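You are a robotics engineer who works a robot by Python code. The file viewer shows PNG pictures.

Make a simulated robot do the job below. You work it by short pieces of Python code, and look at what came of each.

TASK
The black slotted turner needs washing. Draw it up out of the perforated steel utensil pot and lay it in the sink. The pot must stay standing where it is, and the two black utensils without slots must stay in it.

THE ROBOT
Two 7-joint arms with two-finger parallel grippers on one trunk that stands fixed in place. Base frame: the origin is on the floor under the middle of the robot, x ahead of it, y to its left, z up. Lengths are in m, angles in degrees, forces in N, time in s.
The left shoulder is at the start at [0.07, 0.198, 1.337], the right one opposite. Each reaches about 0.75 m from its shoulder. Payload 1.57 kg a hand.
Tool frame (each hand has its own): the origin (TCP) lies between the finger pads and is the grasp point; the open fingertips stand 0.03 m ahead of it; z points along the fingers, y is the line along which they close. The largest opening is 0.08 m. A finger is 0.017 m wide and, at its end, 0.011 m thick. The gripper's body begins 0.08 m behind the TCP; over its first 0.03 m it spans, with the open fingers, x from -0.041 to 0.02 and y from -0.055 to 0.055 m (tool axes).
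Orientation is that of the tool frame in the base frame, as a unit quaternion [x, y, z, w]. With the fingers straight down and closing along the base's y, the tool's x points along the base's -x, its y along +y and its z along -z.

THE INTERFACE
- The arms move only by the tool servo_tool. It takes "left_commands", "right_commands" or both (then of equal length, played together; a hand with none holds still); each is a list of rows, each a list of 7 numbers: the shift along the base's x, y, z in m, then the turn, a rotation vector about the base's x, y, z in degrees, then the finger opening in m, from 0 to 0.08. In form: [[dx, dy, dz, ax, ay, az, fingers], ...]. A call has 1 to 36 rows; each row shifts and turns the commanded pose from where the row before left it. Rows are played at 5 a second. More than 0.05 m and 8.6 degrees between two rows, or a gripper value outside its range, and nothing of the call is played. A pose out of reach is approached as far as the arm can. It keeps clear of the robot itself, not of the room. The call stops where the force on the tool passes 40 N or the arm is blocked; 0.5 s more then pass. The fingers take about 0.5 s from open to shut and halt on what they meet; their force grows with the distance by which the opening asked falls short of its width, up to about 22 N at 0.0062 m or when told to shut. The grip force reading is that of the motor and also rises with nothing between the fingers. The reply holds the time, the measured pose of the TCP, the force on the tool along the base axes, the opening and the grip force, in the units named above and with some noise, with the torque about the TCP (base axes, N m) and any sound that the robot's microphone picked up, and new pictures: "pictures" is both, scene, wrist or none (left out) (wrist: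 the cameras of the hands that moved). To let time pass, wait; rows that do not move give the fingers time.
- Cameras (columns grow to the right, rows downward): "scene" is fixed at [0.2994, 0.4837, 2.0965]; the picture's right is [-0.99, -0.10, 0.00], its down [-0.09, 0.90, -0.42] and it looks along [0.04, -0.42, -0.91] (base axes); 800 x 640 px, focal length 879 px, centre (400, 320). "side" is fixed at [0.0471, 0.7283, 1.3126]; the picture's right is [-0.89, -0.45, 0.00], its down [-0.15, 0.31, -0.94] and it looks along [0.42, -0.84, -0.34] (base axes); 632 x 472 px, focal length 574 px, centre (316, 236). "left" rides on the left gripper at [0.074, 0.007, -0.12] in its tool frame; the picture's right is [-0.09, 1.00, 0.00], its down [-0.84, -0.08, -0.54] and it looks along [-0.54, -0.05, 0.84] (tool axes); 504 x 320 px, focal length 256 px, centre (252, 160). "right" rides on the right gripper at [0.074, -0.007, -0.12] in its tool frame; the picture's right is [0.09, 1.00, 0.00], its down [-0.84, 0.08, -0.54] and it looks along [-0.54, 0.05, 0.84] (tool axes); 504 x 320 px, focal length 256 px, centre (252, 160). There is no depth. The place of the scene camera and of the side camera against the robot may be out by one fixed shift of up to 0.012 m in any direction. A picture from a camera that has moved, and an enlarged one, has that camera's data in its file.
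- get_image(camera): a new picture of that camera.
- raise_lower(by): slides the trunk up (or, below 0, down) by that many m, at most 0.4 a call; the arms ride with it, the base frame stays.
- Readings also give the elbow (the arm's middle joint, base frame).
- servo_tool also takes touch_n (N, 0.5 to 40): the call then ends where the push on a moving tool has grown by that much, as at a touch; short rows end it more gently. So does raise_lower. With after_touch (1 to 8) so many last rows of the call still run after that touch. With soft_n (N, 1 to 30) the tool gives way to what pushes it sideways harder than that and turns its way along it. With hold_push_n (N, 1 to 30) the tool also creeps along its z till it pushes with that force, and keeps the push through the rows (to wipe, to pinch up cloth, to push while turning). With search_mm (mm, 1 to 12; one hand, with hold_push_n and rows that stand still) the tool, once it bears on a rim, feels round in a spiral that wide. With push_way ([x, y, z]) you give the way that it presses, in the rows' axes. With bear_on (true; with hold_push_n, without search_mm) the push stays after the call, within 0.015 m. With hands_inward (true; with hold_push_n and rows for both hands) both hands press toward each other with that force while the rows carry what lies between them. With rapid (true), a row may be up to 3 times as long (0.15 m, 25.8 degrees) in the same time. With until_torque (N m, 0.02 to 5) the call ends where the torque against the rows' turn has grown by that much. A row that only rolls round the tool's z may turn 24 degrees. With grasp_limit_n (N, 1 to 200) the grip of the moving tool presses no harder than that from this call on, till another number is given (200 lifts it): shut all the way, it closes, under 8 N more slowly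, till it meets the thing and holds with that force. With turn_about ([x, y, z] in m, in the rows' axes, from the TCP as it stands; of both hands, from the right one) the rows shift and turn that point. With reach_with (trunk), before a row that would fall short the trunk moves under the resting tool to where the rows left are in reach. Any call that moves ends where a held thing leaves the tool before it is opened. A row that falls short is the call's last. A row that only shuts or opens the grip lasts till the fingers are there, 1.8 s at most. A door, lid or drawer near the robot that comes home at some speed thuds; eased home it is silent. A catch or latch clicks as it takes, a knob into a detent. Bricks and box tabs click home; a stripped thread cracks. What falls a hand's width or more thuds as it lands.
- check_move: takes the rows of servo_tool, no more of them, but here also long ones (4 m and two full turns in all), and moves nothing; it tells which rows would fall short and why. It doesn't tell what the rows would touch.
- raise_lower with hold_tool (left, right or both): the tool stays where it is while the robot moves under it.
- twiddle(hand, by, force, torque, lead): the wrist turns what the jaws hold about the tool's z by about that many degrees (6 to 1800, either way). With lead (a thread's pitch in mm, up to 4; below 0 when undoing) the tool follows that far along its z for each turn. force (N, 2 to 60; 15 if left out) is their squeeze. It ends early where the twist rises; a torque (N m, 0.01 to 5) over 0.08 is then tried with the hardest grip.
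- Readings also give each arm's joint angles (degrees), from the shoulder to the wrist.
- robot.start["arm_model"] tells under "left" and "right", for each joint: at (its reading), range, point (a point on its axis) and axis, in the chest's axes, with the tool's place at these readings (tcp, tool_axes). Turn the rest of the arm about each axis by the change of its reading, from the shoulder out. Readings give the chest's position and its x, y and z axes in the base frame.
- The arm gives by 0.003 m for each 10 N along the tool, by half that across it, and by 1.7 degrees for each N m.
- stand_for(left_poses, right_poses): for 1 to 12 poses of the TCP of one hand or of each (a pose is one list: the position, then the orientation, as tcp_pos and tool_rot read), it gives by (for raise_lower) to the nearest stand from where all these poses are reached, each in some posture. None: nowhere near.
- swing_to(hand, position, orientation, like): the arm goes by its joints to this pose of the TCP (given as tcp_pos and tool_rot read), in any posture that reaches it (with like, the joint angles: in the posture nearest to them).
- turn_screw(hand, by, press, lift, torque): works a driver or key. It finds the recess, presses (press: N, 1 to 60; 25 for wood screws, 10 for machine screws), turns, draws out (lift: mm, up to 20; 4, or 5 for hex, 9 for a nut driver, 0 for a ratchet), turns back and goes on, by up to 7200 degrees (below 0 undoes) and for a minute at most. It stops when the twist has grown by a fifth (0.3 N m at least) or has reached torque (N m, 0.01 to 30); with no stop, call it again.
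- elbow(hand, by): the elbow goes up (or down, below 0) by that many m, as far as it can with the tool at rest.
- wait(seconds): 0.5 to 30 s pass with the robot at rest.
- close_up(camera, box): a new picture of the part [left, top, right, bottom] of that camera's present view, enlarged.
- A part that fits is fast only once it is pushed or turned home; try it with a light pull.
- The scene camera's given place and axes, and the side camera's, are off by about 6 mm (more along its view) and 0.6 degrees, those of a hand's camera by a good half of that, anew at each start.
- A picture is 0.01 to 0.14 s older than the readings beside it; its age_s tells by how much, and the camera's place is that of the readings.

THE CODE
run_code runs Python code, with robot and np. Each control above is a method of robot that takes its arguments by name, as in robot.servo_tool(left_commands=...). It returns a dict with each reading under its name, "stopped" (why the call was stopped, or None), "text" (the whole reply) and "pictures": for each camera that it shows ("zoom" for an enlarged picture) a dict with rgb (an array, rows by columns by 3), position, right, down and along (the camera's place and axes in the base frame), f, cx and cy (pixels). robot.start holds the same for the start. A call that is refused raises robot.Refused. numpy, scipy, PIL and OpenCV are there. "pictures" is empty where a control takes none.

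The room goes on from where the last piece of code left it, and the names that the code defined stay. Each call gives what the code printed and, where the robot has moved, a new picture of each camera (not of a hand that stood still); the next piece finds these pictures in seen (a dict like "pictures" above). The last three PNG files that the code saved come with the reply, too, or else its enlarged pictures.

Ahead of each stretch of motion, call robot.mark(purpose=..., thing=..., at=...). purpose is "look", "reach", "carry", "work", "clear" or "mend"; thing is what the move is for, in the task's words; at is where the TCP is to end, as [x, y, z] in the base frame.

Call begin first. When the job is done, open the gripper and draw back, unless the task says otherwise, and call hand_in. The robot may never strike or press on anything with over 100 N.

Request:
begin()

```text
The code runs in /workdir/runs/start0.
time: 0.0
left_tcp_pos: [0.4705, 0.2606, 1.2083]
left_tool_rot: [0.0, 1.0, 0.0, 0.001]
left_contact_force: [-0.4, -0.8, 0.5]
left_torque: [0.01, 0.01, 0.02]
left_opening: 0.0798
left_gripper_force: 0.0
left_joint angles: [-36.6, 132.1, 39.5, 105.3, 120.6, -77.2, 38.6]
left_elbow: [0.1946, 0.3725, 1.4704]
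right_tcp_pos: [0.5255, -0.1297, 1.1481]
right_tool_rot: [0.0, 1.0, 0.0, -0.002]
right_contact_force: [-0.2, 0.2, 0.4]
right_torque: [0.0, -0.03, 0.01]
right_opening: 0.08
right_gripper_force: 0.0
right_joint angles: [63.9, 24.1, -50.3, 89.3, 63.1, -115.4, 50.5]
right_elbow: [0.2932, -0.2799, 1.2454]
trunk travel left (down, up): [-0.91, 0.03]
chest position: [0.0039, 0.0008, 1.3371]
chest axes: [[1.0, -0.0002, -0.003], [0.0002, 1.0, -0.0005], [0.003, 0.0005, 1.0]]
at 0 s; pictures: scene, right, left, side
```

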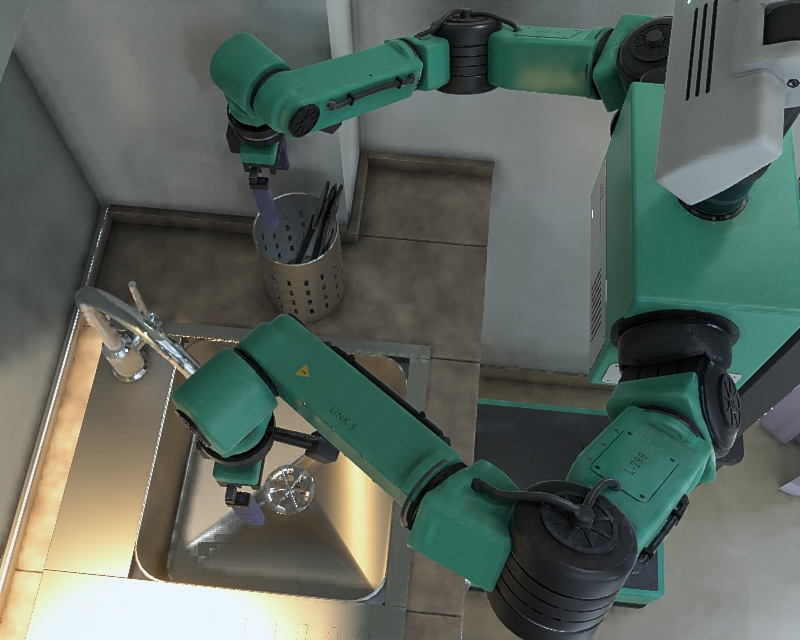

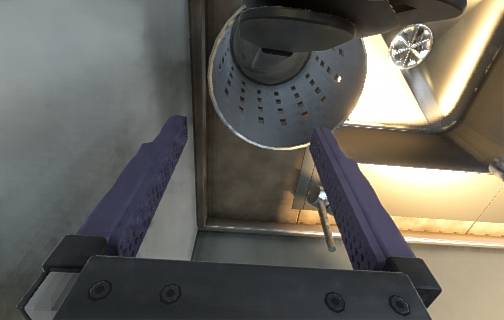

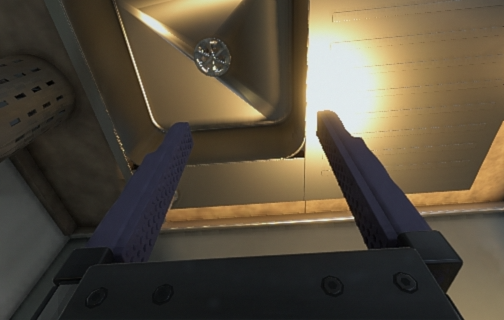

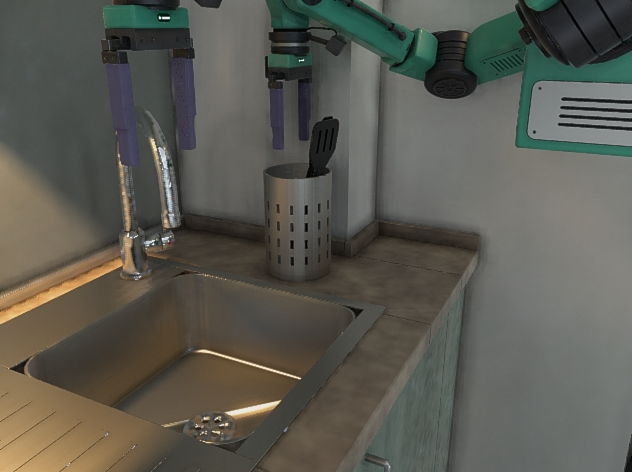

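```python
from PIL import Image
import json
def save(p,name):
    Image.fromarray(p['rgb']).save(name)
def cam(p): return {k:np.array(v) if not np.isscalar(v) else v for k,v in p.items() if k!='rgb'}
a=robot.close_up(camera='scene',box=[240,160,380,330]); A=a['pictures']; print(A.keys()); print(cam(A['zoom'])); save(A['zoom'],'a.png')
b=robot.close_up(camera='side',box=[250,100,360,200]); B=b['pictures']['zoom']; print(cam(B)); save(B,'b.png')
c=robot.close_up(camera='right',box=[200,0,480,160]); C=c['pictures']['zoom']; print(cam(C)); save(C,'c.png')
print(robot.start.keys()); print(robot.start['arm_model'])
for k,p in robot.start['pictures'].items(): print(k,cam(p))
```

```text
dict_keys(['zoom'])
{'position': array([0.2994, 0.4837, 2.0965]), 'right': array([-0.9947, -0.1032,  0.    ]), 'down': array([-0.0935,  0.901 , -0.4235]), 'along': array([ 0.0437, -0.4213, -0.9059]), 'f': 3309.9, 'cx': 738.8, 'cy': 602.4, 'age_s': 0.04}
{'position': array([0.0471, 0.7283, 1.3126]), 'right': array([-0.8945, -0.447 ,  0.    ]), 'down': array([-0.1529,  0.3059, -0.9397]), 'along': array([ 0.42  , -0.8406, -0.342 ]), 'f': 2707.3, 'cx': 367.9, 'cy': 641.9, 'age_s': 0.044}
{'position': array([ 0.4519, -0.136 ,  1.2699]), 'right': array([-0.0913,  0.9958,  0.    ]), 'down': array([0.8375, 0.0769, 0.5409]), 'along': array([ 0.5387,  0.0494, -0.8411]), 'f': 461.1, 'cx': 93.6, 'cy': 288.0, 'age_s': 0.024}
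dict_keys(['stopped', 'text', 'time', 'left_tcp_pos', 'left_tool_rot', 'left_contact_force', 'left_torque', 'left_opening', 'left_gripper_force', 'left_joint angles', 'left_elbow', 'right_tcp_pos', 'right_tool_rot', 'right_contact_force', 'right_torque', 'right_opening', 'right_gripper_force', 'right_joint angles', 'right_elbow', 'trunk travel left (down, up)', 'chest position', 'chest axes', 'pictures', 'arm_model'])
{'left': {'at': [-36.59, 132.08, 39.51, 105.32, 120.56, -77.17, 38.57], 'range': [[-66.0, 170.0], [-23.0, 147.0], [-147.0, 147.0], [2.0, 144.0], [-164.0, 164.0], [-115.0, 115.0], [-172.0, 172.0]], 'point': [[0.066, 0.1329, 0.0006], [0.066, 0.1977, 0.0006], [0.0958, 0.2533, 0.041], [0.1904, 0.3712, 0.1333], [0.2774, 0.3326, 0.1272], [0.4614, 0.2597, 0.0852], [0.4617, 0.2598, 0.0302]], 'axis': [[0.0, -1.0, -0.0005], [0.8047, 0.0003, -0.5937], [-0.3979, -0.7419, -0.5397], [0.172, 0.5175, -0.8382], [-0.764, 0.6073, 0.2181], [-0.6229, -0.7823, -0.0041], [-0.0057, -0.0007, 1.0]], 'slides': [False, False, False, False, False, False, False], 'tcp': [0.4626, 0.2599, -0.1248], 'tool_axes': [[-1.0, -0.0007, -0.0057], [-0.0007, 1.0, 0.0007], [0.0057, 0.0007, -1.0]]}, 'right': {'at': [63.92, 24.08, -50.3, 89.25, 63.1, -115.44, 50.54], 'range': [[-66.0, 170.0], [-23.0, 147.0], [-147.0, 147.0], [2.0, 144.0], [-164.0, 164.0], [-115.0, 115.0], [-172.0, 172.0]], 'point': [[0.066, -0.1342, 0.0004], [0.066, -0.199, 0.0004], [0.1275, -0.2296, -0.0295], [0.2868, -0.2814, -0.0871], [0.3616, -0.2294, -0.0589], [0.5169, -0.1308, 0.0251], [0.5171, -0.1307, -0.0299]], 'axis': [[0.0, -1.0, -0.0005], [-0.437, 0.0004, -0.8995], [0.8212, -0.4078, -0.3992], [0.1018, -0.5836, 0.8056], [0.5721, 0.6968, 0.4325], [0.7718, -0.6359, 0.0035], [0.0048, 0.0003, -1.0]], 'slides': [False, False, False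, False, False, False, False], 'tcp': [0.5179, -0.1307, -0.1849], 'tool_axes': [[-1.0, 0.0004, -0.0048], [0.0004, 1.0, 0.0003], [0.0048, 0.0003, -1.0]]}}
scene {'position': array([0.2994, 0.4837, 2.0965]), 'right': array([-0.9947, -0.1032,  0.    ]), 'down': array([-0.0935,  0.901 , -0.4235]), 'along': array([ 0.0437, -0.4213, -0.9059]), 'f': 879.2, 'cx': 400.0, 'cy': 320.0, 'age_s': 0.04}
right {'position': array([ 0.4519, -0.136 ,  1.2699]), 'right': array([-0.0913,  0.9958,  0.    ]), 'down': array([0.8375, 0.0769, 0.5409]), 'along': array([ 0.5387,  0.0494, -0.8411]), 'f': 256.1, 'cx': 252.0, 'cy': 160.0, 'age_s': 0.024}
left {'position': array([0.397 , 0.2672, 1.3279]), 'right': array([9.230e-02, 9.957e-01, 6.000e-04]), 'down': array([ 0.8375, -0.0779,  0.5409]), 'along': array([ 0.5387, -0.0495, -0.8411]), 'f': 256.1, 'cx': 252.0, 'cy': 160.0, 'age_s': 0.043}
side {'position': array([0.0471, 0.7283, 1.3126]), 'right': array([-0.8945, -0.447 ,  0.    ]), 'down': array([-0.1529,  0.3059, -0.9397]), 'along': array([ 0.42  , -0.8406, -0.342 ]), 'f': 573.6, 'cx': 316.0, 'cy': 236.0, 'age_s': 0.044}
at 0 s; pictures: a.png, b.png, c.png
```

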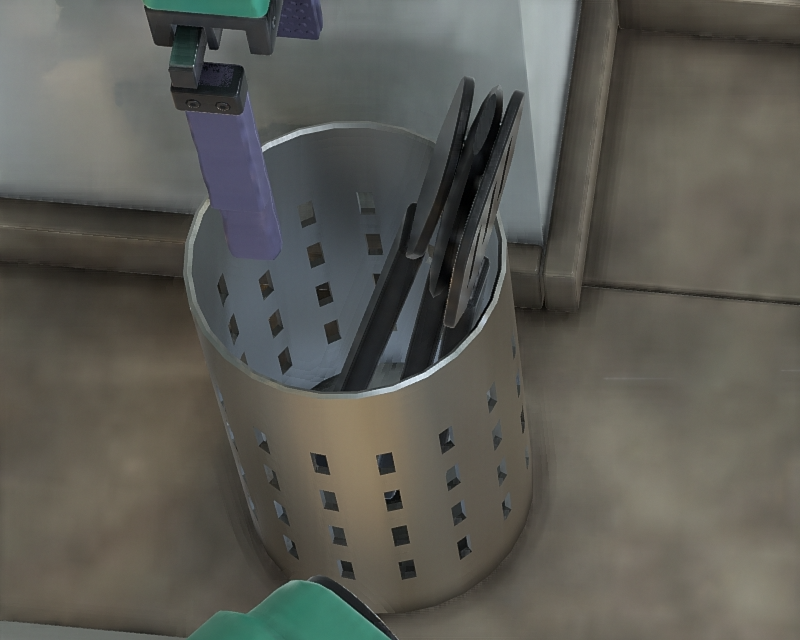

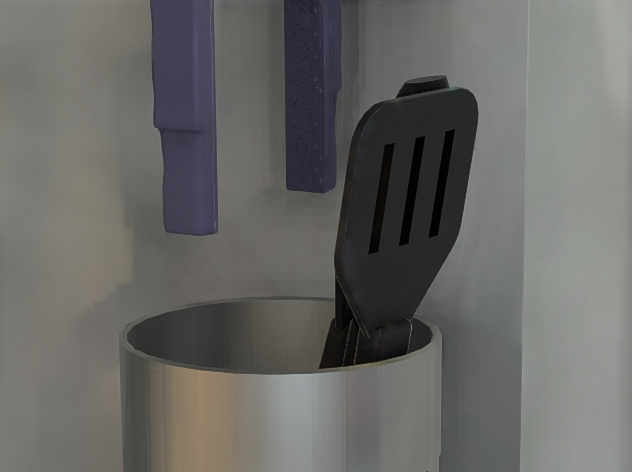

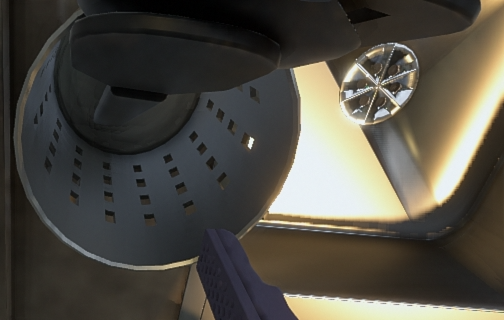

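```python
def enh(p,name,g=0.55):
    im=(255*(p['rgb']/255.)**g).astype(np.uint8); Image.fromarray(im).save(name)
a=robot.close_up(camera='scene',box=[280,170,370,270]); A2=a['pictures']['zoom']; print(cam(A2)); enh(A2,'a.png')
b=robot.close_up(camera='side',box=[280,108,360,184]); B2=b['pictures']['zoom']; print(cam(B2)); enh(B2,'b.png')
c=robot.close_up(camera='right',box=[220,0,480,100]); C2=c['pictures']['zoom']; print(cam(C2)); enh(C2,'c.png')
print(A2['rgb'].shape,B2['rgb'].shape,C2['rgb'].shape)
```

```text
{'position': array([0.2994, 0.4837, 2.0965]), 'right': array([-0.9947, -0.1032,  0.    ]), 'down': array([-0.0935,  0.901 , -0.4235]), 'along': array([ 0.0437, -0.4213, -0.9059]), 'f': 5626.8, 'cx': 880.0, 'cy': 960.0, 'age_s': 0.04}
{'position': array([0.0471, 0.7283, 1.3126]), 'right': array([-0.8945, -0.447 ,  0.    ]), 'down': array([-0.1529,  0.3059, -0.9397]), 'along': array([ 0.42  , -0.8406, -0.342 ]), 'f': 3562.2, 'cx': 291.2, 'cy': 794.9, 'age_s': 0.044}
{'position': array([ 0.4519, -0.136 ,  1.2699]), 'right': array([-0.0913,  0.9958,  0.    ]), 'down': array([0.8375, 0.0769, 0.5409]), 'along': array([ 0.5387,  0.0494, -0.8411]), 'f': 496.5, 'cx': 62.0, 'cy': 310.2, 'age_s': 0.024}
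(640, 800, 3) (472, 632, 3) (320, 504, 3)
at 0 s; pictures: a.png, b.png, c.png
```

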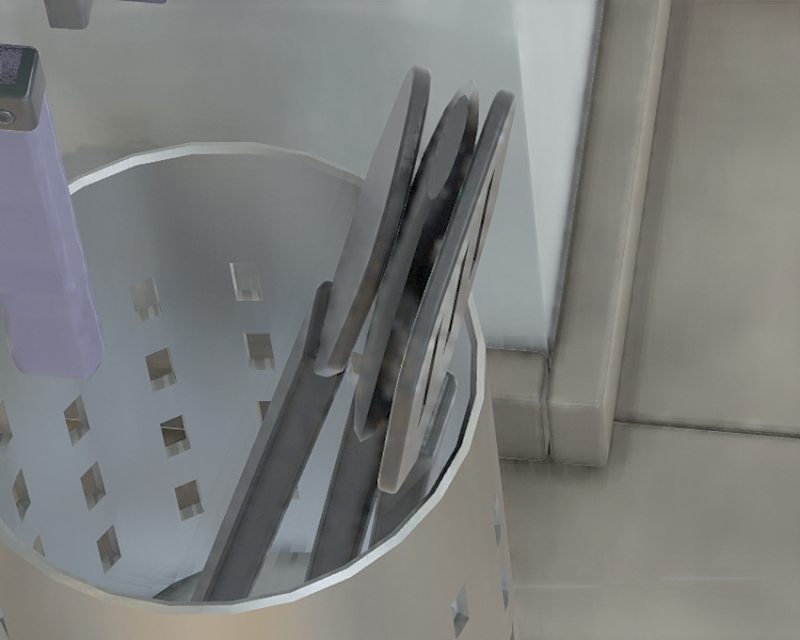

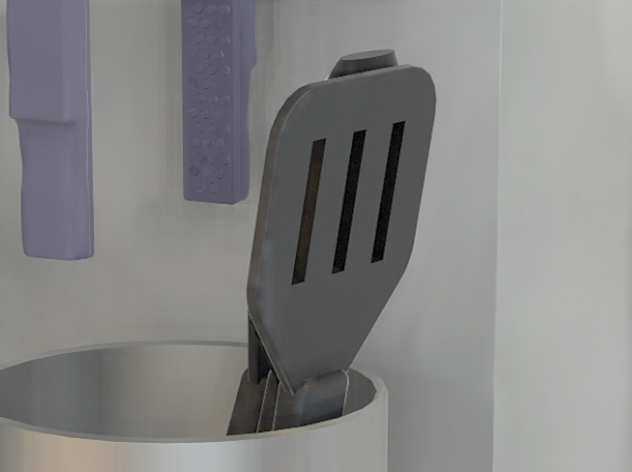

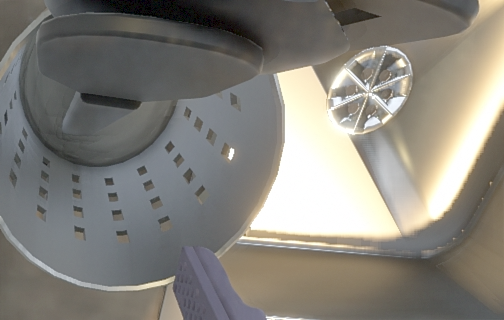

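```python
def ray(p,u,v):
    d=np.array(p['along'])+np.array(p['right'])*(u-p['cx'])/p['f']+np.array(p['down'])*(v-p['cy'])/p['f']
    return np.array(p['position']),d/np.linalg.norm(d)
def proj(p,X):
    X=np.array(X,float)-np.array(p['position'])
    z=X@np.array(p['along'])
    return np.stack([p['cx']+p['f']*(X@np.array(p['right']))/z,p['cy']+p['f']*(X@np.array(p['down']))/z],-1)
def tri(*rs):
    M=np.zeros((3,3));b=np.zeros(3)
    for o,d in rs:
        P=np.eye(3)-np.outer(d,d);M+=P;b+=P@o
    X=np.linalg.solve(M,b)
    return X.round(4),[round(float(np.linalg.norm(np.cross(X-o,d))),4) for o,d in rs]
def onz(p,u,v,z):
    o,d=ray(p,u,v);return (o+d*(z-o[2])/d[2]).round(4)
S=robot.start['pictures']
print('tip near (+y) right hand', tri(ray(A2,60,372),ray(B2,58,256)))
print('expected', np.array(robot.start['right_tcp_pos'])+[0,0.045,-0.03])
print(proj(A2,[[0.5255,-0.1297+0.051,1.118],[0.5255,-0.1297+0.04,1.118]]),proj(B2,[[0.5255,-0.1297+0.051,1.118],[0.5255,-0.1297-0.04,1.118]]))
print('turner low +y corner',tri(ray(A2,388,487),ray(B2,251,290)))
print('turner top -y corner',tri(ray(A2,505,95),ray(B2,428,74)))
print('spoon top',tri(ray(A2,447,145),ray(B2,367,55)))
# pot rim fit
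from scipy.optimize import least_squares
rimA=[(187,260),(203,207),(280,139),(345,124),(430,142),(504,250),(500,290),(450,357),(400,387),(340,396),(270,385),(205,325)]
rimB=[(121,338),(160,309),(230,298),(290,297),(436,328),(440,340),(400,358),(330,370),(260,372),(180,365),(140,355)]
rimC=[(14,130),(22,195),(55,232),(110,261),(165,268),(260,215),(290,160),(299,110),(30,75)]
def res(x):
    r=[]
    for p,pts in ((A['zoom'],rimA),(B,rimB),(C,rimC)):
        th=np.linspace(0,2*np.pi,1440)
        Q=proj(p,np.stack([x[0]+x[3]*np.cos(th),x[1]+x[3]*np.sin(th),x[2]+0*th],1))
        dist=np.linalg.norm(np.array(p['position'])-x[:3])
        for q in pts: r.append(np.min(np.linalg.norm(Q-q,axis=1))*dist/p['f'])
    return np.array(r)
f=least_squares(res,[0.47,-0.13,1.07,0.055],diff_step=1e-3,x_scale=0.01);print(f.x,res(f.x).round(4))
```

```text
tip near (+y) right hand (array([ 0.5225, -0.0821,  1.1235]), [0.0012, 0.0012])
expected [ 0.5255 -0.0847  1.1181]
[[ 51.49351208 396.60641844]
 [ 60.48138134 349.89111144]] [[ 38.1151644  278.39810964]
 [198.78503222 220.05059347]]
turner low +y corner (array([ 0.4536, -0.0614,  1.1248]), [0.0005, 0.0005])
turner top -y corner (array([ 0.4351, -0.1253,  1.1714]), [0.0013, 0.0013])
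spoon top (array([ 0.4442, -0.1082,  1.178 ]), [0.0008, 0.0008])
[ 0.5007612  -0.10702612  1.08460962  0.0562617 ] [0.0001 0.0001 0.0002 0.0002 0.0005 0.0003 0.0004 0.0004 0.0004 0.0002
 0.0007 0.0007 0.0003 0.0009 0.0009 0.0005 0.0011 0.0024 0.0002 0.0001
 0.0001 0.0001 0.0002 0.0004 0.0022 0.0002 0.0005 0.001  0.0002 0.0007
 0.0005 0.0025]
at 0 s; pictures: none, as the robot has not moved
```

```python
a=robot.close_up(camera='scene',box=[60,290,480,630]); A3=a['pictures']['zoom']; print(cam(A3)); enh(A3,'a.png',0.8)
b=robot.close_up(camera='side',box=[0,190,400,472]); B3=b['pictures']['zoom']; print(cam(B3)); enh(B3,'b.png',0.7)
c=robot.close_up(camera='left',box=[60,0,380,200]); C3=c['pictures']['zoom']; print(cam(C3)); enh(C3,'c.png',0.7)
```

```text
{'position': array([0.2994, 0.4837, 2.0965]), 'right': array([-0.9947, -0.1032,  0.    ]), 'down': array([-0.0935,  0.901 , -0.4235]), 'along': array([ 0.0437, -0.4213, -0.9059]), 'f': 1655.0, 'cx': 644.7, 'cy': 56.5, 'age_s': 0.04}
{'position': array([0.0471, 0.7283, 1.3126]), 'right': array([-0.8945, -0.447 ,  0.    ]), 'down': array([-0.1529,  0.3059, -0.9397]), 'along': array([ 0.42  , -0.8406, -0.342 ]), 'f': 906.3, 'cx': 499.3, 'cy': 99.1, 'age_s': 0.044}
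{'position': array([0.397 , 0.2672, 1.3279]), 'right': array([9.230e-02, 9.957e-01, 6.000e-04]), 'down': array([ 0.8375, -0.0779,  0.5409]), 'along': array([ 0.5387, -0.0495, -0.8411]), 'f': 403.4, 'cx': 302.4, 'cy': 252.0, 'age_s': 0.043}
at 0 s; pictures: a.png, b.png, c.png
```

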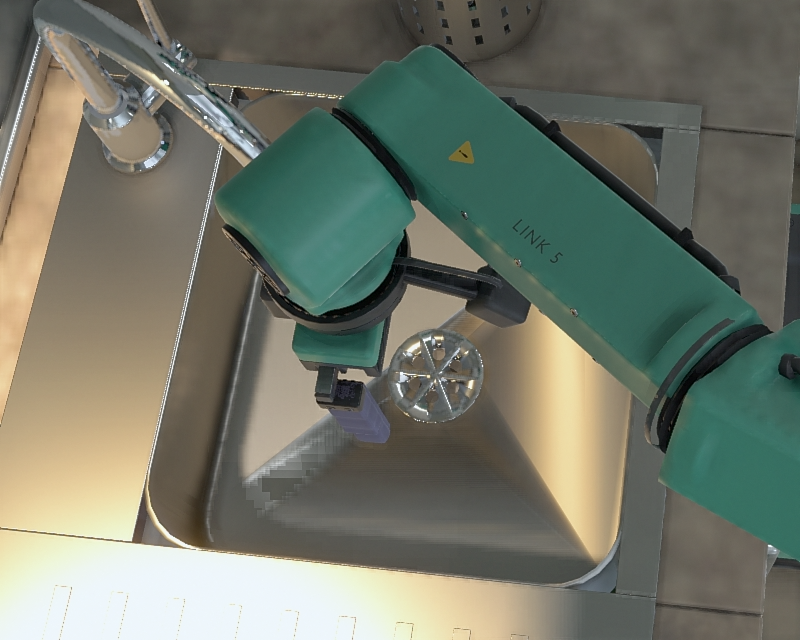

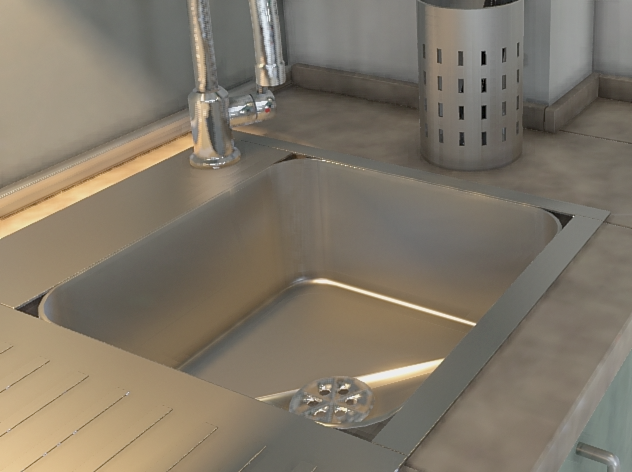

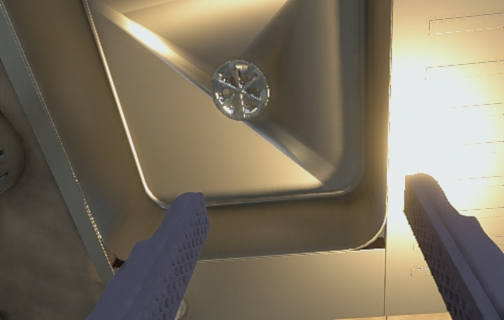

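```python
print('drain',tri(ray(A3,436,376),ray(B3,331,400),ray(C3,241,90)), tri(ray(A3,436,376),ray(B3,331,400)))
print('corner +x -y',tri(ray(A3,235,87),ray(B3,293,153)))
print('corner -x -y',tri(ray(A3,663,128),ray(B3,576,215)))
print('corner +x +y',tri(ray(A3,134,542),ray(B3,14,308),ray(C3,385,248)))
print('corner -x +y',tri(ray(A3,614,592),ray(B3,372,442)))
print('outer -x -y',tri(ray(A3,701,105),ray(B3,610,211)))
print('tap base',tri(ray(A3,136,143),ray(B3,215,157)))
sc,sd=S['scene'],S['side']
print('tap top',tri(ray(sc,85,295),ray(sd,135,105)))
print('tap outlet', tri(ray(sc,195,375),ray(sd,172,226)))
print('floor corner +x -y',tri(ray(B3,302,279),ray(C3,158,206)))
for n,(u,v) in dict(wallcorner=(358,240),recess=(366,165),counterend=(492,175),back=(108,218),cf=(480,362),cf2=(463,615)).items(): print(n,onz(sc,u,v,0.905))
print('pillar corner', tri(ray(A['zoom'],578,310),ray(B3,553,133)))
print('pillar top of skirting', tri(ray(A['zoom'],548,243),ray(B3,549,105)))
print('recess', tri(ray(sc,368,152),ray(sd,380,220)))
print('pot base', onz(B3,470,170,0.905))
for n,(u,v) in dict(a=(158,206),b=(350,190),c=(85,0),d=(360,0)).items(): print(n,onz(C3,u,v,0.76))
for n,(u,v) in dict(a=(208,540),b=(600,560),c=(250,290)).items(): print(n,onz(A3,u,v,0.76))
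```

```text
drain (array([0.5013, 0.1712, 0.758 ]), [0.0057, 0.0005, 0.0053]) (array([0.5057, 0.1651, 0.7517]), [0.0008, 0.0008])
corner +x -y (array([ 0.6757, -0.0101,  0.9052]), [0.0008, 0.0008])
corner -x -y (array([ 0.335 , -0.0117,  0.9045]), [0.0015, 0.0015])
corner +x +y (array([0.6715, 0.3426, 0.908 ]), [0.0033, 0.0017, 0.0024])
corner -x +y (array([0.3358, 0.3369, 0.9   ]), [0.0002, 0.0002])
outer -x -y (array([ 0.3076, -0.0337,  0.9051]), [0.0011, 0.0011])
tap base (array([0.7401, 0.0455, 0.9094]), [0.0001, 0.0001])
tap top (array([0.6951, 0.0665, 1.202 ]), [0.0101, 0.0101])
tap outlet (array([0.6074, 0.0938, 1.0309]), [0.0005, 0.0005])
floor corner +x -y (array([0.6535, 0.0194, 0.7638]), [0.0004, 0.0004])
wallcorner [ 0.4364 -0.2009  0.905 ]
recess [ 0.4408 -0.3422  0.905 ]
counterend [ 0.2353 -0.3439  0.905 ]
back [ 0.8347 -0.1999  0.905 ]
cf [ 0.2334 -0.015   0.905 ]
cf2 [0.2324 0.34   0.905 ]
pillar corner (array([ 0.4372, -0.1964,  0.9051]), [0.0003, 0.0003])
pillar top of skirting (array([ 0.4495, -0.2101,  0.934 ]), [0.0002, 0.0002])
recess (array([ 0.4363, -0.3474,  0.9345]), [0.0009, 0.0009])
pot base [ 0.4757 -0.0586  0.905 ]
a [0.655  0.0175 0.76  ]
b [0.6556 0.3163 0.76  ]
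c [0.3805 0.0084 0.76  ]
d [0.4108 0.3353 0.76  ]
a [0.6614 0.3139 0.76  ]
b [0.3538 0.2972 0.76  ]
c [0.67   0.1106 0.76  ]
at 0 s; pictures: none, as the robot has not moved
```

```python
from scipy.spatial.transform import Rotation as Rot
import cv2
def zoom(camera,box,name=None,g=0.55):
    p=robot.close_up(camera=camera,box=box)['pictures']['zoom']
    if name: enh(p,name,g)
    return p
def tips(pos,quat,op):
    R=Rot.from_quat(quat).as_matrix();P=[]
    for s in (1,-1):
        for x,y in ((.0085,0),(.0085,.011),(-.0085,.011),(-.0085,0)):
            P.append(np.array(pos)+R@np.array([x,s*(op/2+y),0.03]))
    return np.array(P)
def draw(p,polys,name,g=0.55,closed=True):
    im=(255*(p['rgb']/255.)**g).astype(np.uint8).copy()
    for i,P in enumerate(polys):
        q=(proj(p,P)*16).round().astype(np.int32)
        cv2.polylines(im,[q],closed,[(255,0,0),(0,255,0),(0,128,255),(255,255,0)][i%4],1,cv2.LINE_AA,4)
    Image.fromarray(im).save(name)
st=robot.start
T=tips(st['right_tcp_pos'],st['right_tool_rot'],0.08)
draw(B2,[T[:4],T[4:]],'b.png'); draw(A2,[T[:4],T[4:]],'a.png')
print(proj(B2,T).round(0),proj(A2,T).round(0))
TL=tips(st['left_tcp_pos'],st['left_tool_rot'],0.08)
B4=zoom('side',[100,100,220,190]); draw(B4,[TL[:4],TL[4:]],'c.png')
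```

```text
[[ 87. 273.]
 [ 66. 281.]
 [ 11. 275.]
 [ 32. 268.]
 [225. 222.]
 [243. 216.]
 [191. 211.]
 [173. 217.]] [[103. 353.]
 [ 94. 400.]
 [ 10. 393.]
 [ 19. 346.]
 [165.  24.]
 [173. -19.]
 [ 92. -26.]
 [ 84.  18.]]
at 0 s; pictures: b.png, a.png, c.png
```

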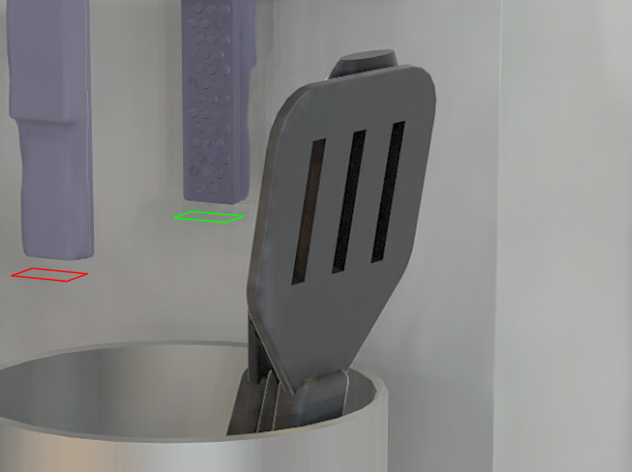

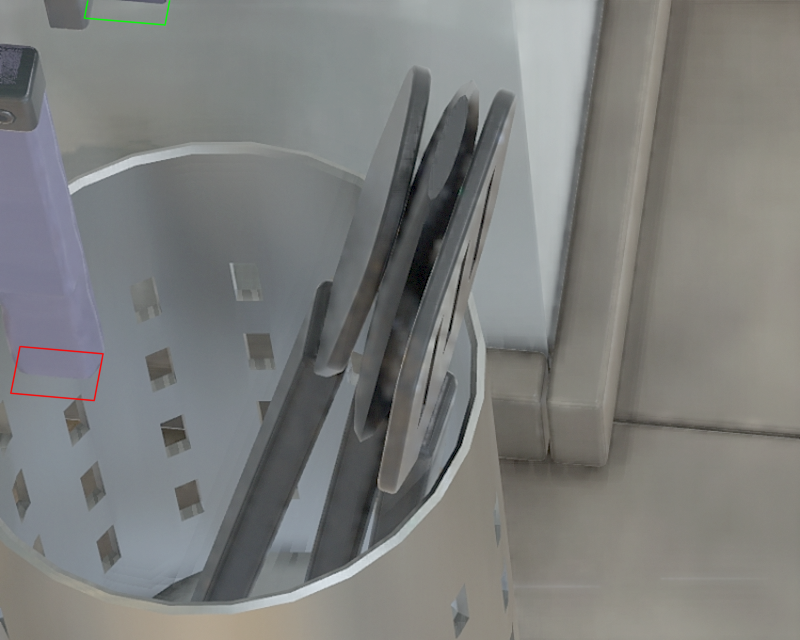

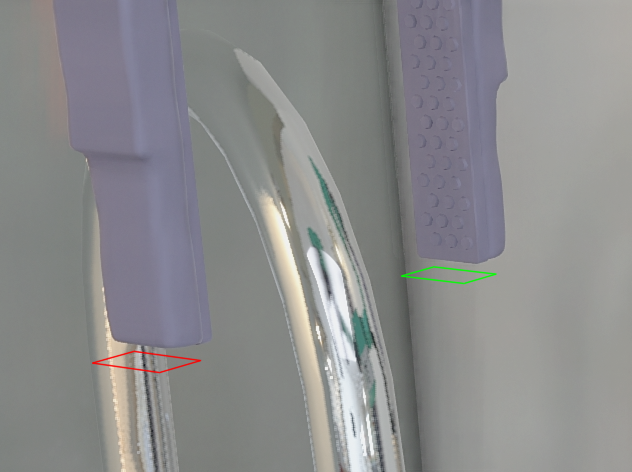

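```python
def fix(p):
    q=dict(p); q['position']=np.array(p['position'])-np.array([-0.0012,-0.001,0.005]); return q
A2f,B2f=fix(A2),fix(B2)
def frame(x):
    # columns: w (width, +y), u (length, up), n (front normal, -x)
    R0=np.array([[0,0,-1.],[1,0,0],[0,1,0]])
    return Rot.from_rotvec(x[3:6]).as_matrix()@R0
def outline(x,side):
    W,L1,L2,Wn,r,Tk=x[6:12]
    pts=[(Wn/2,-L1-L2),(W/2,-L1)]
    for a in np.linspace(0,np.pi/2,7): pts.append((W/2-r+r*np.cos(a),-r+r*np.sin(a)))
    for a in np.linspace(np.pi/2,np.pi,7): pts.append((-W/2+r+r*np.cos(a),-r+r*np.sin(a)))
    pts+=[(-W/2,-L1),(-Wn/2,-L1-L2)]
    P=np.array([(a,b,side*Tk/2) for a,b in pts])
    return x[:3]+P@frame(x).T
def dpoly(Q,q):
    a=Q[:-1];b=Q[1:];t=np.clip(((q-a)*(b-a)).sum(1)/((b-a)**2).sum(1),0,1)
    return np.min(np.linalg.norm(a+t[:,None]*(b-a)-q,axis=1))
Bfront=[(437,100),(434,80),(422,68),(425,175),(412,255),(406,272),(380,315),(350,367),(294,390),(260,305),(268,220),(280,130),(295,100),(315,88),(360,79),(400,70)]
Bback=[(247,290),(255,220),(268,140),(278,110),(295,90),(330,79),(400,65),(251,315),(288,392)]
Afront=[(515,97),(500,170),(472,290),(396,490),(410,420),(428,335),(470,205),(503,120)]
Aback=[(498,93),(470,165),(440,250),(415,325),(395,400),(378,482)]
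slots=[((313,141),(326,139),(304,282),(291,285)),((353,132),(367,130),(345,270),(332,274)),((393,123),(406,121),(383,260),(370,264))]
def res(x):
    r=[]
    for p,pts,s in ((B2f,Bfront,1),(B2f,Bback,-1),(A2f,Afront,1),(A2f,Aback,-1)):
        Q=proj(p,outline(x,s)); r+=[dpoly(Q,np.array(q,float)) for q in pts]
    sp,sw,s0,s1=x[12:16];F=frame(x)
    for k,sl in zip((1,0,-1),slots):
        for (a,b),q in zip(((sw,s0),(-sw,s0),(-sw,s1),(sw,s1)),sl):
            r+=list(proj(B2f,x[:3]+F@np.array([k*sp+a,b,x[11]/2]))-q)
    r+=list(proj(A2f,outline(x,1)[1])-(396,490))+list(proj(A2f,outline(x,-1)[1])-(378,486))
    return np.array(r)
x0=np.array([0.435,-0.09,1.17,0,-0.3,0,0.07,0.055,0.035,0.03,0.012,0.004,0.016,0.003,-0.015,-0.055])
f=least_squares(res,x0,x_scale=[.01]*3+[.1]*3+[.01]*10,loss='soft_l1',f_scale=2);X=f.x
print(X.round(4));print(frame(X).T.round(3));print(res(X).round(1))
draw(B2f,[outline(X,1),outline(X,-1)],'b.png');draw(A2f,[outline(X,1),outline(X,-1)],'a.png')
Cs=zoom('right',[200,0,504,120]);draw(Cs,[outline(X,1),outline(X,-1)],'c.png')
```

```text
[ 4.4140e-01 -9.7800e-02  1.1694e+00 -3.0000e-04 -1.6850e-01 -1.4720e-01
  7.2200e-02  5.5700e-02  8.1400e-02 -7.8600e-02  1.2600e-02  3.4000e-03
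  1.8300e-02  3.0000e-03 -1.4000e-02 -5.1800e-02]
[[ 0.146  0.989  0.012]
 [-0.167  0.013  0.986]
 [-0.975  0.146 -0.167]]
[ 0.3  1.1  0.8  0.6  0.4  0.6  0.7  0.5  0.7  4.6  0.2  1.9  2.3  0.
  0.2  0.7  0.6  1.5  0.1  0.   0.8  0.3  0.2  1.9  0.6  1.   1.3  2.5
  0.5  0.5  1.   2.3  1.5  1.5  2.2  1.4  1.3  0.6  2.7 -0.9  0.3 -0.4
 -0.7 -0.2 -0.5 -0.5  0.2 -0.2  0.3 -1.1 -0.7 -1.2  0.5 -1.2  0.1 -0.8
  0.4 -1.1 -0.4 -0.5 -0.2 -0.1 -0.7  0.4 -0.1  2.3 -1.1]
at 0 s; pictures: b.png, a.png, c.png
```

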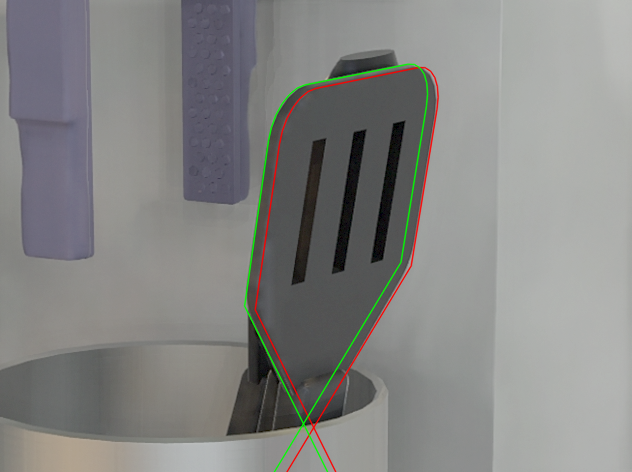

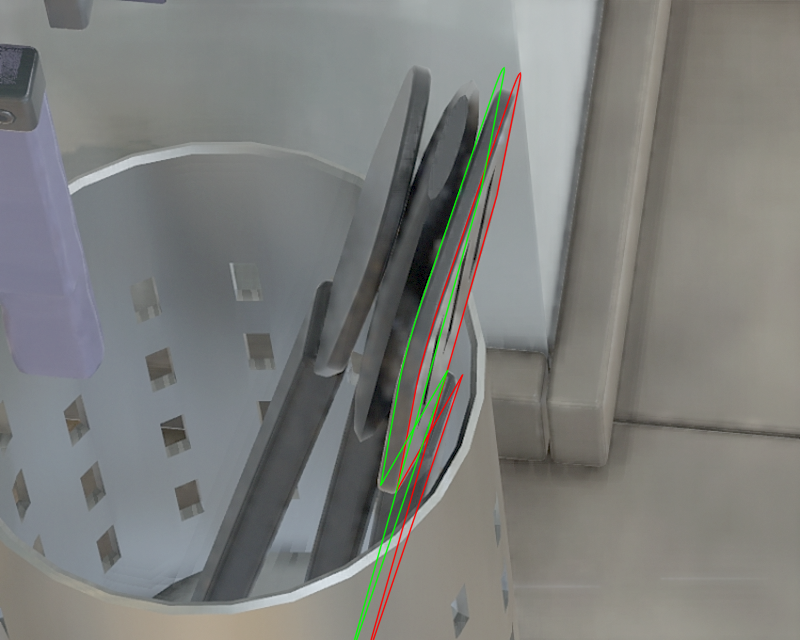

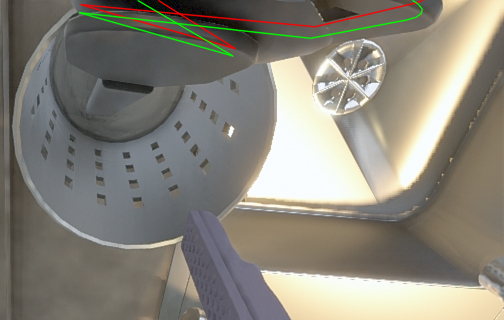

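```python
res0=res
def res2(x):
    r=list(res0(x))
    Q=np.vstack([proj(A2f,outline(x,1)),proj(A2f,outline(x,-1))])
    r+=[3*(Q[:,1].min()-90.5),(x[8]-0.030)*3000]
    return np.array(r)
x0[4]=-0.2;x0[5]=-0.15
f=least_squares(res2,x0,x_scale=[.01]*3+[.1]*3+[.01]*10,loss='soft_l1',f_scale=2);X=f.x
np.set_printoptions(suppress=True,linewidth=150)
print(X.round(4));print(frame(X).T.round(3));print(res2(X).round(1))
draw(B2f,[outline(X,1),outline(X,-1)],'b.png');draw(A2f,[outline(X,1),outline(X,-1)],'a.png')
draw(Cs,[outline(X,1),outline(X,-1)],'c.png')
```

```text
[ 0.441  -0.096   1.1699 -0.0065 -0.1666 -0.1699  0.069   0.0565  0.03    0.0147  0.0155  0.0035  0.0177  0.0029 -0.0141 -0.0519]
[[ 0.169  0.986  0.008]
 [-0.164  0.021  0.986]
 [-0.972  0.168 -0.166]]
[  3.1   4.2   2.8   0.9   0.6   1.    1.1   0.2   1.    4.1   0.2   3.2   4.5   0.4   1.1   0.1   0.5   1.2   0.1   1.6   0.7   0.9   0.3   2.6
   0.4   1.7   6.9   3.    0.5   0.9   1.4   5.4   3.9   0.8   1.    0.4   1.7   0.6   2.   -2.2   0.1  -1.7  -0.9  -0.6  -0.7  -0.9  -0.1  -1.5
   0.1  -2.4  -0.7  -1.7   0.5  -1.6   0.   -1.9   0.4  -2.3  -0.3  -0.9   0.1  -0.4  -0.6   0.4  -0.2   1.6  -1.8 -14.   -0. ]
at 0 s; pictures: b.png, a.png, c.png
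```

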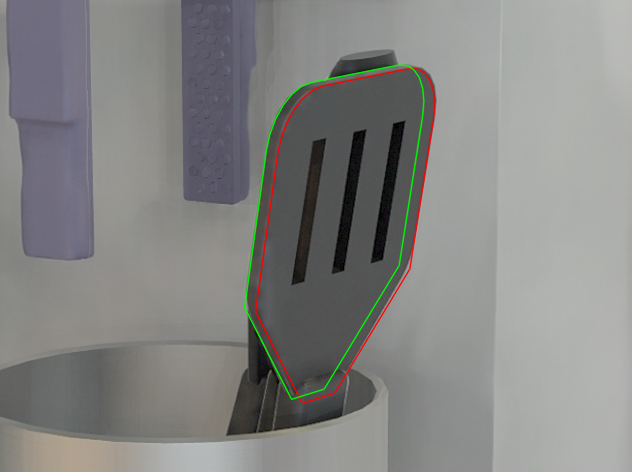

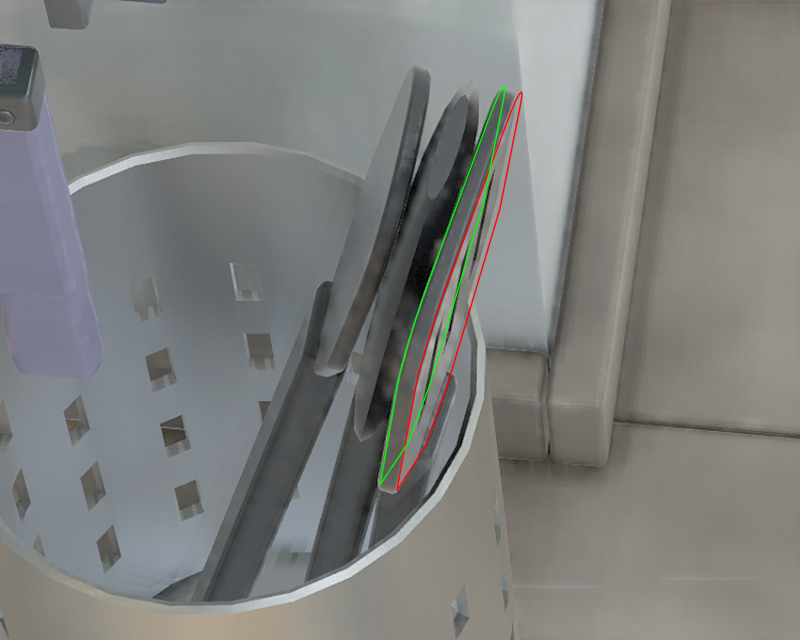

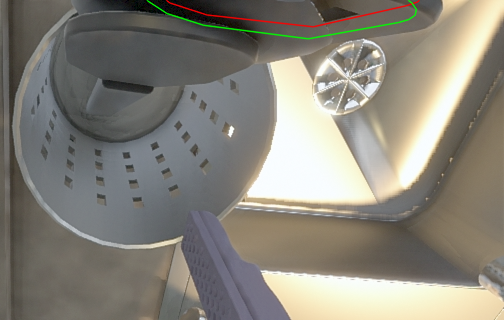

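```python
from scipy.spatial.transform import Slerp
F=frame(X); w,u,n=F.T
top=X[:3]+np.array([0,0.001,0])
def grip_pose(top,w,u,n,theta=20,down=0.027,dz=0.021):
    t=np.radians(theta)
    z=-n*np.cos(t)-u*np.sin(t); y=w; x=np.cross(y,z)
    R=np.stack([x,y,z],1); c=top-u*down
    return c-z*dz,R
Pg,Rg=grip_pose(top,w,u,n)
print(Pg,Rg.T)
def rows_from(poses,P0,R0,op):
    rows=[]
    for i,(P,R) in enumerate(poses):
        o=op if np.isscalar(op) else op[i]
        rows.append([*map(float,P-P0),*map(float,Rot.from_matrix(R@R0.T).as_rotvec(degrees=True)),float(o)]);P0,R0=P,R
    return rows
def cur(r,h='left'): return np.array(r[h+'_tcp_pos']),Rot.from_quat(r[h+'_tool_rot']).as_matrix()
P0,R0=cur(st)
def slerp(Ra,Rb,t): return (Rot.from_rotvec(t*Rot.from_matrix(Rb@Ra.T).as_rotvec())*Rot.from_matrix(Ra)).as_matrix()
Ppre=Pg-Rg[:,2]*0.05
r=robot.check_move(left_commands=rows_from([(Ppre,Rg),(Pg,Rg)],P0,R0,0.08));print(r)
print(robot.stand_for(left_poses=[[*Ppre,*Rot.from_matrix(Rg).as_quat()],[*Pg,*Rot.from_matrix(Rg).as_quat()]])['text'])
AM=st['arm_model'];CH=np.array(st['chest position']);CA=np.array(st['chest axes']).T
def fk(q,h='left'):
    m=AM[h];R=np.eye(3);t=np.zeros(3);pts=[];axs=[]
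    for i in range(7):
        p=np.array(m['point'][i]);a=np.array(m['axis'][i]);a=a/np.linalg.norm(a)
        pts.append(R@p+t);axs.append(R@a)
        Ri=Rot.from_rotvec(a*np.radians(q[i]-m['at'][i])).as_matrix()
        t=R@(p-Ri@p)+t;R=R@Ri
    P=R@np.array(m['tcp'])+t;Rt=R@np.array(m['tool_axes']).T
    return CH+CA@P,CA@Rt,CH+np.array(pts)@CA.T,np.array(axs)@CA.T
print(fk(AM['left']['at']))
def ik(P,R,q0,h='left',wq=1e-4):
    rg=np.array(AM[h]['range'])
    def e(q):
        p,r,_,_=fk(q,h);return np.r_[p-P,0.2*Rot.from_matrix(r@R.T).as_rotvec(),wq*np.radians(q-q0)]
    s=least_squares(e,np.clip(q0,rg[:,0]+.1,rg[:,1]-.1),bounds=(rg[:,0],rg[:,1]));return s.x,np.linalg.norm(e(s.x)[:6])
rng=np.random.default_rng(0);rg=np.array(AM['left']['range'])
for k in range(25):
    q,e=ik(Pg,Rg,rng.uniform(rg[:,0],rg[:,1]))
    if e<1e-3: print(q.round(0),fk(q)[2][3].round(3),fk(q)[2][5].round(3))
```

```text
[ 0.42509339 -0.09214595  1.14705957] [[-0.17784891  0.03808548 -0.98332053]
 [ 0.16879458  0.9856216   0.00764546]
 [ 0.96947313 -0.16461943 -0.18172035]]
{'stopped': None, 'text': 'left hand would fall short: row 1, 2 (row 1: joint 4 at its end (1 is at the shoulder); short by 0.232 m and 51.0 degrees; another posture of the arm reaches the last pose; with reach_with the robot looks for a place from which the rows are in reach)', 'left hand would fall short': 'row 1, 2 (row 1: joint 4 at its end (1 is at the shoulder); short by 0.232 m and 51.0 degrees; another posture of the arm reaches the last pose; with reach_with the robot looks for a place from which the rows are in reach)', 'pictures': {}}
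by: 0.0
(array([0.46617758, 0.26054508, 1.21078225]), array([[-1.00001724, -0.0004979 ,  0.00270014],
       [-0.00050285,  1.00000049,  0.00019886],
       [-0.00269965,  0.0002021 , -1.00001745]]), array([[0.06992838, 0.1336871 , 1.33743555],
       [0.06994134, 0.1984871 , 1.33740315],
       [0.09987366, 0.25410134, 1.37768595],
       [0.19477414, 0.37202857, 1.4696432 ],
       [0.28174812, 0.33340812, 1.4633015 ],
       [0.46560754, 0.26045032, 1.42078595],
       [0.46574256, 0.26052276, 1.365785  ]]), array([[-0.0002015 , -1.00000012,  0.        ],
       [ 0.80291018, -0.00015779, -0.59610773],
       [-0.39966426, -0.74208429, -0.53813102],
       [ 0.16959149,  0.51705439, -0.83898755],
       [-0.7631949 ,  0.60753849,  0.22007989],
       [-0.62306424, -0.7821718 , -0.00184014],
       [-0.0027001 , -0.00019886,  1.00000096]]))
[ 65.  12. -93. 120. 164.  99. -94.] [0.295 0.224 1.229] [ 0.222 -0.058  1.185]
[  99.   -5. -115.  113. -164.  100.  -60.] [0.315 0.15  1.366] [ 0.222 -0.058  1.185]
[  99.   -5. -115.  113. -164.  100.  -60.] [0.315 0.15  1.366] [ 0.222 -0.058  1.185]
[ -13.   -6.  -46.  126.  127.   48. -149.] [0.032 0.151 1.094] [ 0.222 -0.058  1.185]
[ 28.  11. -85. 107. -49. -80.  80.] [0.189 0.22  1.117] [ 0.221 -0.058  1.185]
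[ 122.  -23. -143.  123.   30.  -91.  163.] [0.271 0.086 1.438] [ 0.221 -0.058  1.185]
[-12.  -8. -56. 104. -76. -48.  60.] [0.036 0.142 1.095] [ 0.221 -0.058  1.185]
[ 108.  -11. -140.  120.   18.  -98.  149.] [0.307 0.134 1.391] [ 0.221 -0.058  1.185]
[ 119.  -21. -125.  109. -144.   91.  -40.] [0.274 0.086 1.431] [ 0.222 -0.058  1.185]
[ -21.  -13.  -43.  126.  127.   40. -156.] [0.002 0.126 1.107] [ 0.222 -0.058  1.185]
[  65.   11. -114.  112.  -22.  -98.  106.] [0.291 0.222 1.22 ] [ 0.221 -0.058  1.185]
at 0 s; pictures: scene, side
```

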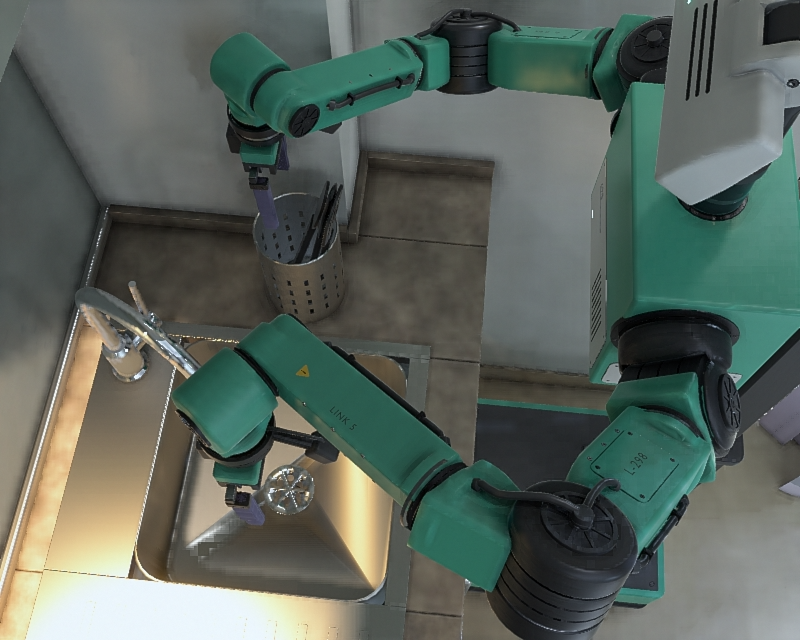

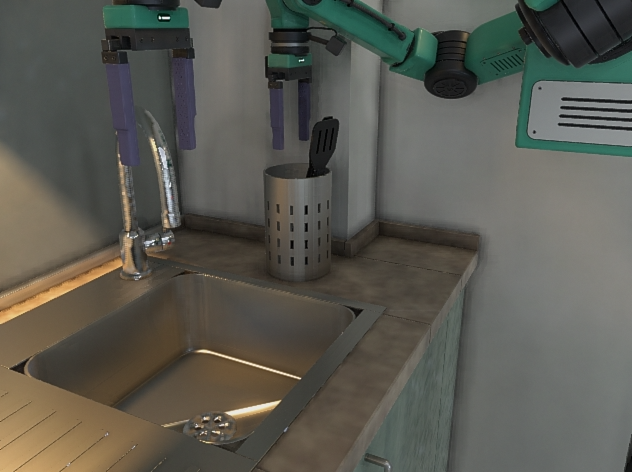

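```python
A5=fix(zoom('scene',[320,0,520,260],'a.png',0.7));B5=fix(zoom('side',[320,0,560,270],'b.png',0.7))
print(cam(A5),cam(B5))
scf,sdf=fix(sc),fix(sd)
for uv in [(482,367),(585,376),(482,378)]: print(uv,onz(scf,*uv,0.0),onz(scf,*uv,0.08))
qR=np.array(AM['right']['at'])
P,R,pts,axs=fk(qR,'right');print(pts,axs)
draw(A5,[pts,np.array([pts[3]-axs[3]*.05,pts[3]+axs[3]*.05])],'a.png',0.7,False)
draw(B5,[pts,np.array([pts[3]-axs[3]*.05,pts[3]+axs[3]*.05])],'b.png',0.7,False)
```

```text
{'position': array([0.3006, 0.4847, 2.0915]), 'right': array([-0.9947, -0.1032,  0.    ]), 'down': array([-0.0935,  0.901 , -0.4235]), 'along': array([ 0.0437, -0.4213, -0.9059]), 'f': 2164.2, 'cx': 350.8, 'cy': 787.7, 'age_s': 0.04} {'position': array([0.0483, 0.7293, 1.3076]), 'right': array([-0.8945, -0.447 ,  0.    ]), 'down': array([-0.1529,  0.3059, -0.9397]), 'along': array([ 0.42  , -0.8406, -0.342 ]), 'f': 1002.7, 'cx': 99.2, 'cy': 412.6, 'age_s': 0.044}
(482, 367) [ 0.1788 -0.3775  0.    ] [ 0.1835 -0.3445  0.08  ]
(585, 376) [-0.084  -0.3799  0.    ] [-0.0693 -0.3468  0.08  ]
(482, 378) [ 0.1769 -0.3473  0.    ] [ 0.1816 -0.3155  0.08  ]
[[ 0.06987436 -0.133413    1.3373691 ]
 [ 0.0698614  -0.198213    1.3374015 ]
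 [ 0.13126558 -0.22884025  1.3073323 ]
 [ 0.29038242 -0.28070091  1.2492803 ]
 [ 0.36527742 -0.22870177  1.2772299 ]
 [ 0.52084914 -0.13009083  1.3607147 ]
 [ 0.52088416 -0.13001837  1.30571405]] [[-0.0002015  -1.00000012  0.        ]
 [-0.43968316  0.00003765 -0.89815803]
 [ 0.81990816 -0.40815753 -0.40145349]
 [ 0.10410302 -0.58323402  0.80560913]
 [ 0.57356987  0.69694194  0.43046007]
 [ 0.7716616  -0.63603471  0.00150251]
 [ 0.00180004 -0.00020096 -1.00000299]]
at 0 s; pictures: a.png, b.png
```

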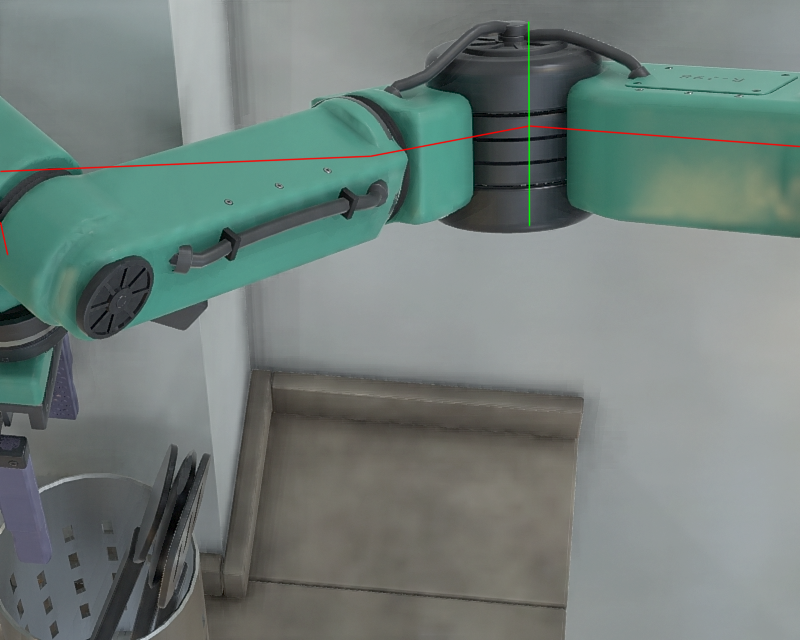

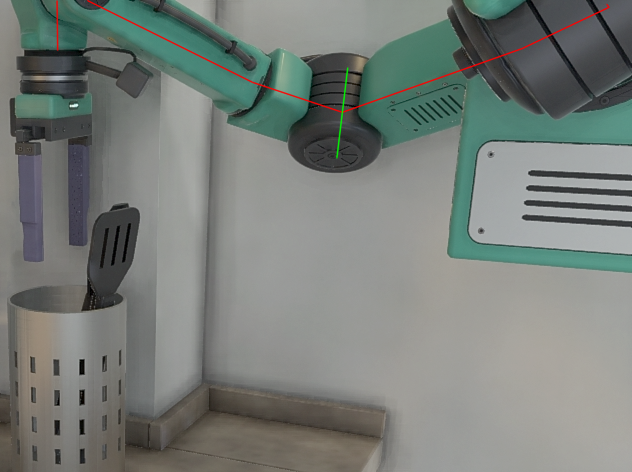

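```python
def jac(q,h='left'):
    P,R,pts,axs=fk(q,h);return np.vstack([np.cross(axs,P-pts).T,axs.T]),P,R
def track(q,poses,h='left',sub=4):
    rg=np.array(AM[h]['range']);out=[];q=np.array(q,float)
    Pp,Rp=fk(q,h)[:2]
    for P1,R1 in poses:
        for s in range(1,sub+1):
            P=Pp+(P1-Pp)*s/sub;R=slerp(Rp,R1,s/sub)
            for it in range(3):
                J,p,r=jac(q,h);e=np.r_[P-p,Rot.from_matrix(R@r.T).as_rotvec()]
                free=np.ones(7,bool)
                for _ in range(3):
                    Jf=J*free;dq=np.degrees(Jf.T@np.linalg.solve(Jf@Jf.T+1e-6*np.eye(6),e))
                    bad=((q+dq<rg[:,0])|(q+dq>rg[:,1]))&free
                    if not bad.any():break
                    free&=~bad
                q=np.clip(q+np.clip(dq,-8,8),rg[:,0],rg[:,1])
        Pp,Rp=P1,R1;out.append((q.copy(),np.linalg.norm(fk(q,h)[0]-P1)))
    return out
def lin(Pa,Ra,Pb,Rb,N): return [(Pa+(Pb-Pa)*t,slerp(Ra,Rb,t)) for t in np.linspace(0,1,N+1)[1:]]
# turner frame (w,u,n) relative to tool
Ft=Rg.T@F; top_t=Rg.T@(top-Pg)
def tool_from_turner(topP,Fw): 
    R=Fw@Ft.T; return topP-R@top_t,R
def flat(az,elev=0):
    a=np.radians(az);e=np.radians(elev)
    uu=np.array([-np.cos(a)*np.cos(e),-np.sin(a)*np.cos(e),np.sin(e)]);ww=np.array([np.sin(a),-np.cos(a),0])
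    return np.stack([ww,uu,np.cross(ww,uu)],1)
print(flat(-9.7,80.5).T,F.T)
Pl,Rl=tool_from_turner(np.array([0.44,0.105,0.76]),flat(45));print(Pl,Rl.T)
```

```text
[[-0.16848938 -0.98570347  0.        ]
 [-0.162688    0.02780877  0.9862856 ]
 [-0.97218514  0.16617865 -0.16504761]] [[ 0.16879458  0.9856216   0.00764546]
 [-0.16445603  0.02051452  0.98617106]
 [-0.97183466  0.16771767 -0.16555416]]
[0.45401314 0.11901314 0.74026645] [[ 0.66446302  0.66446302 -0.34202014]
 [ 0.70710678 -0.70710678 -0.        ]
 [ 0.24184476  0.24184476  0.93969262]]
at 0 s; pictures: none, as the robot has not moved
```

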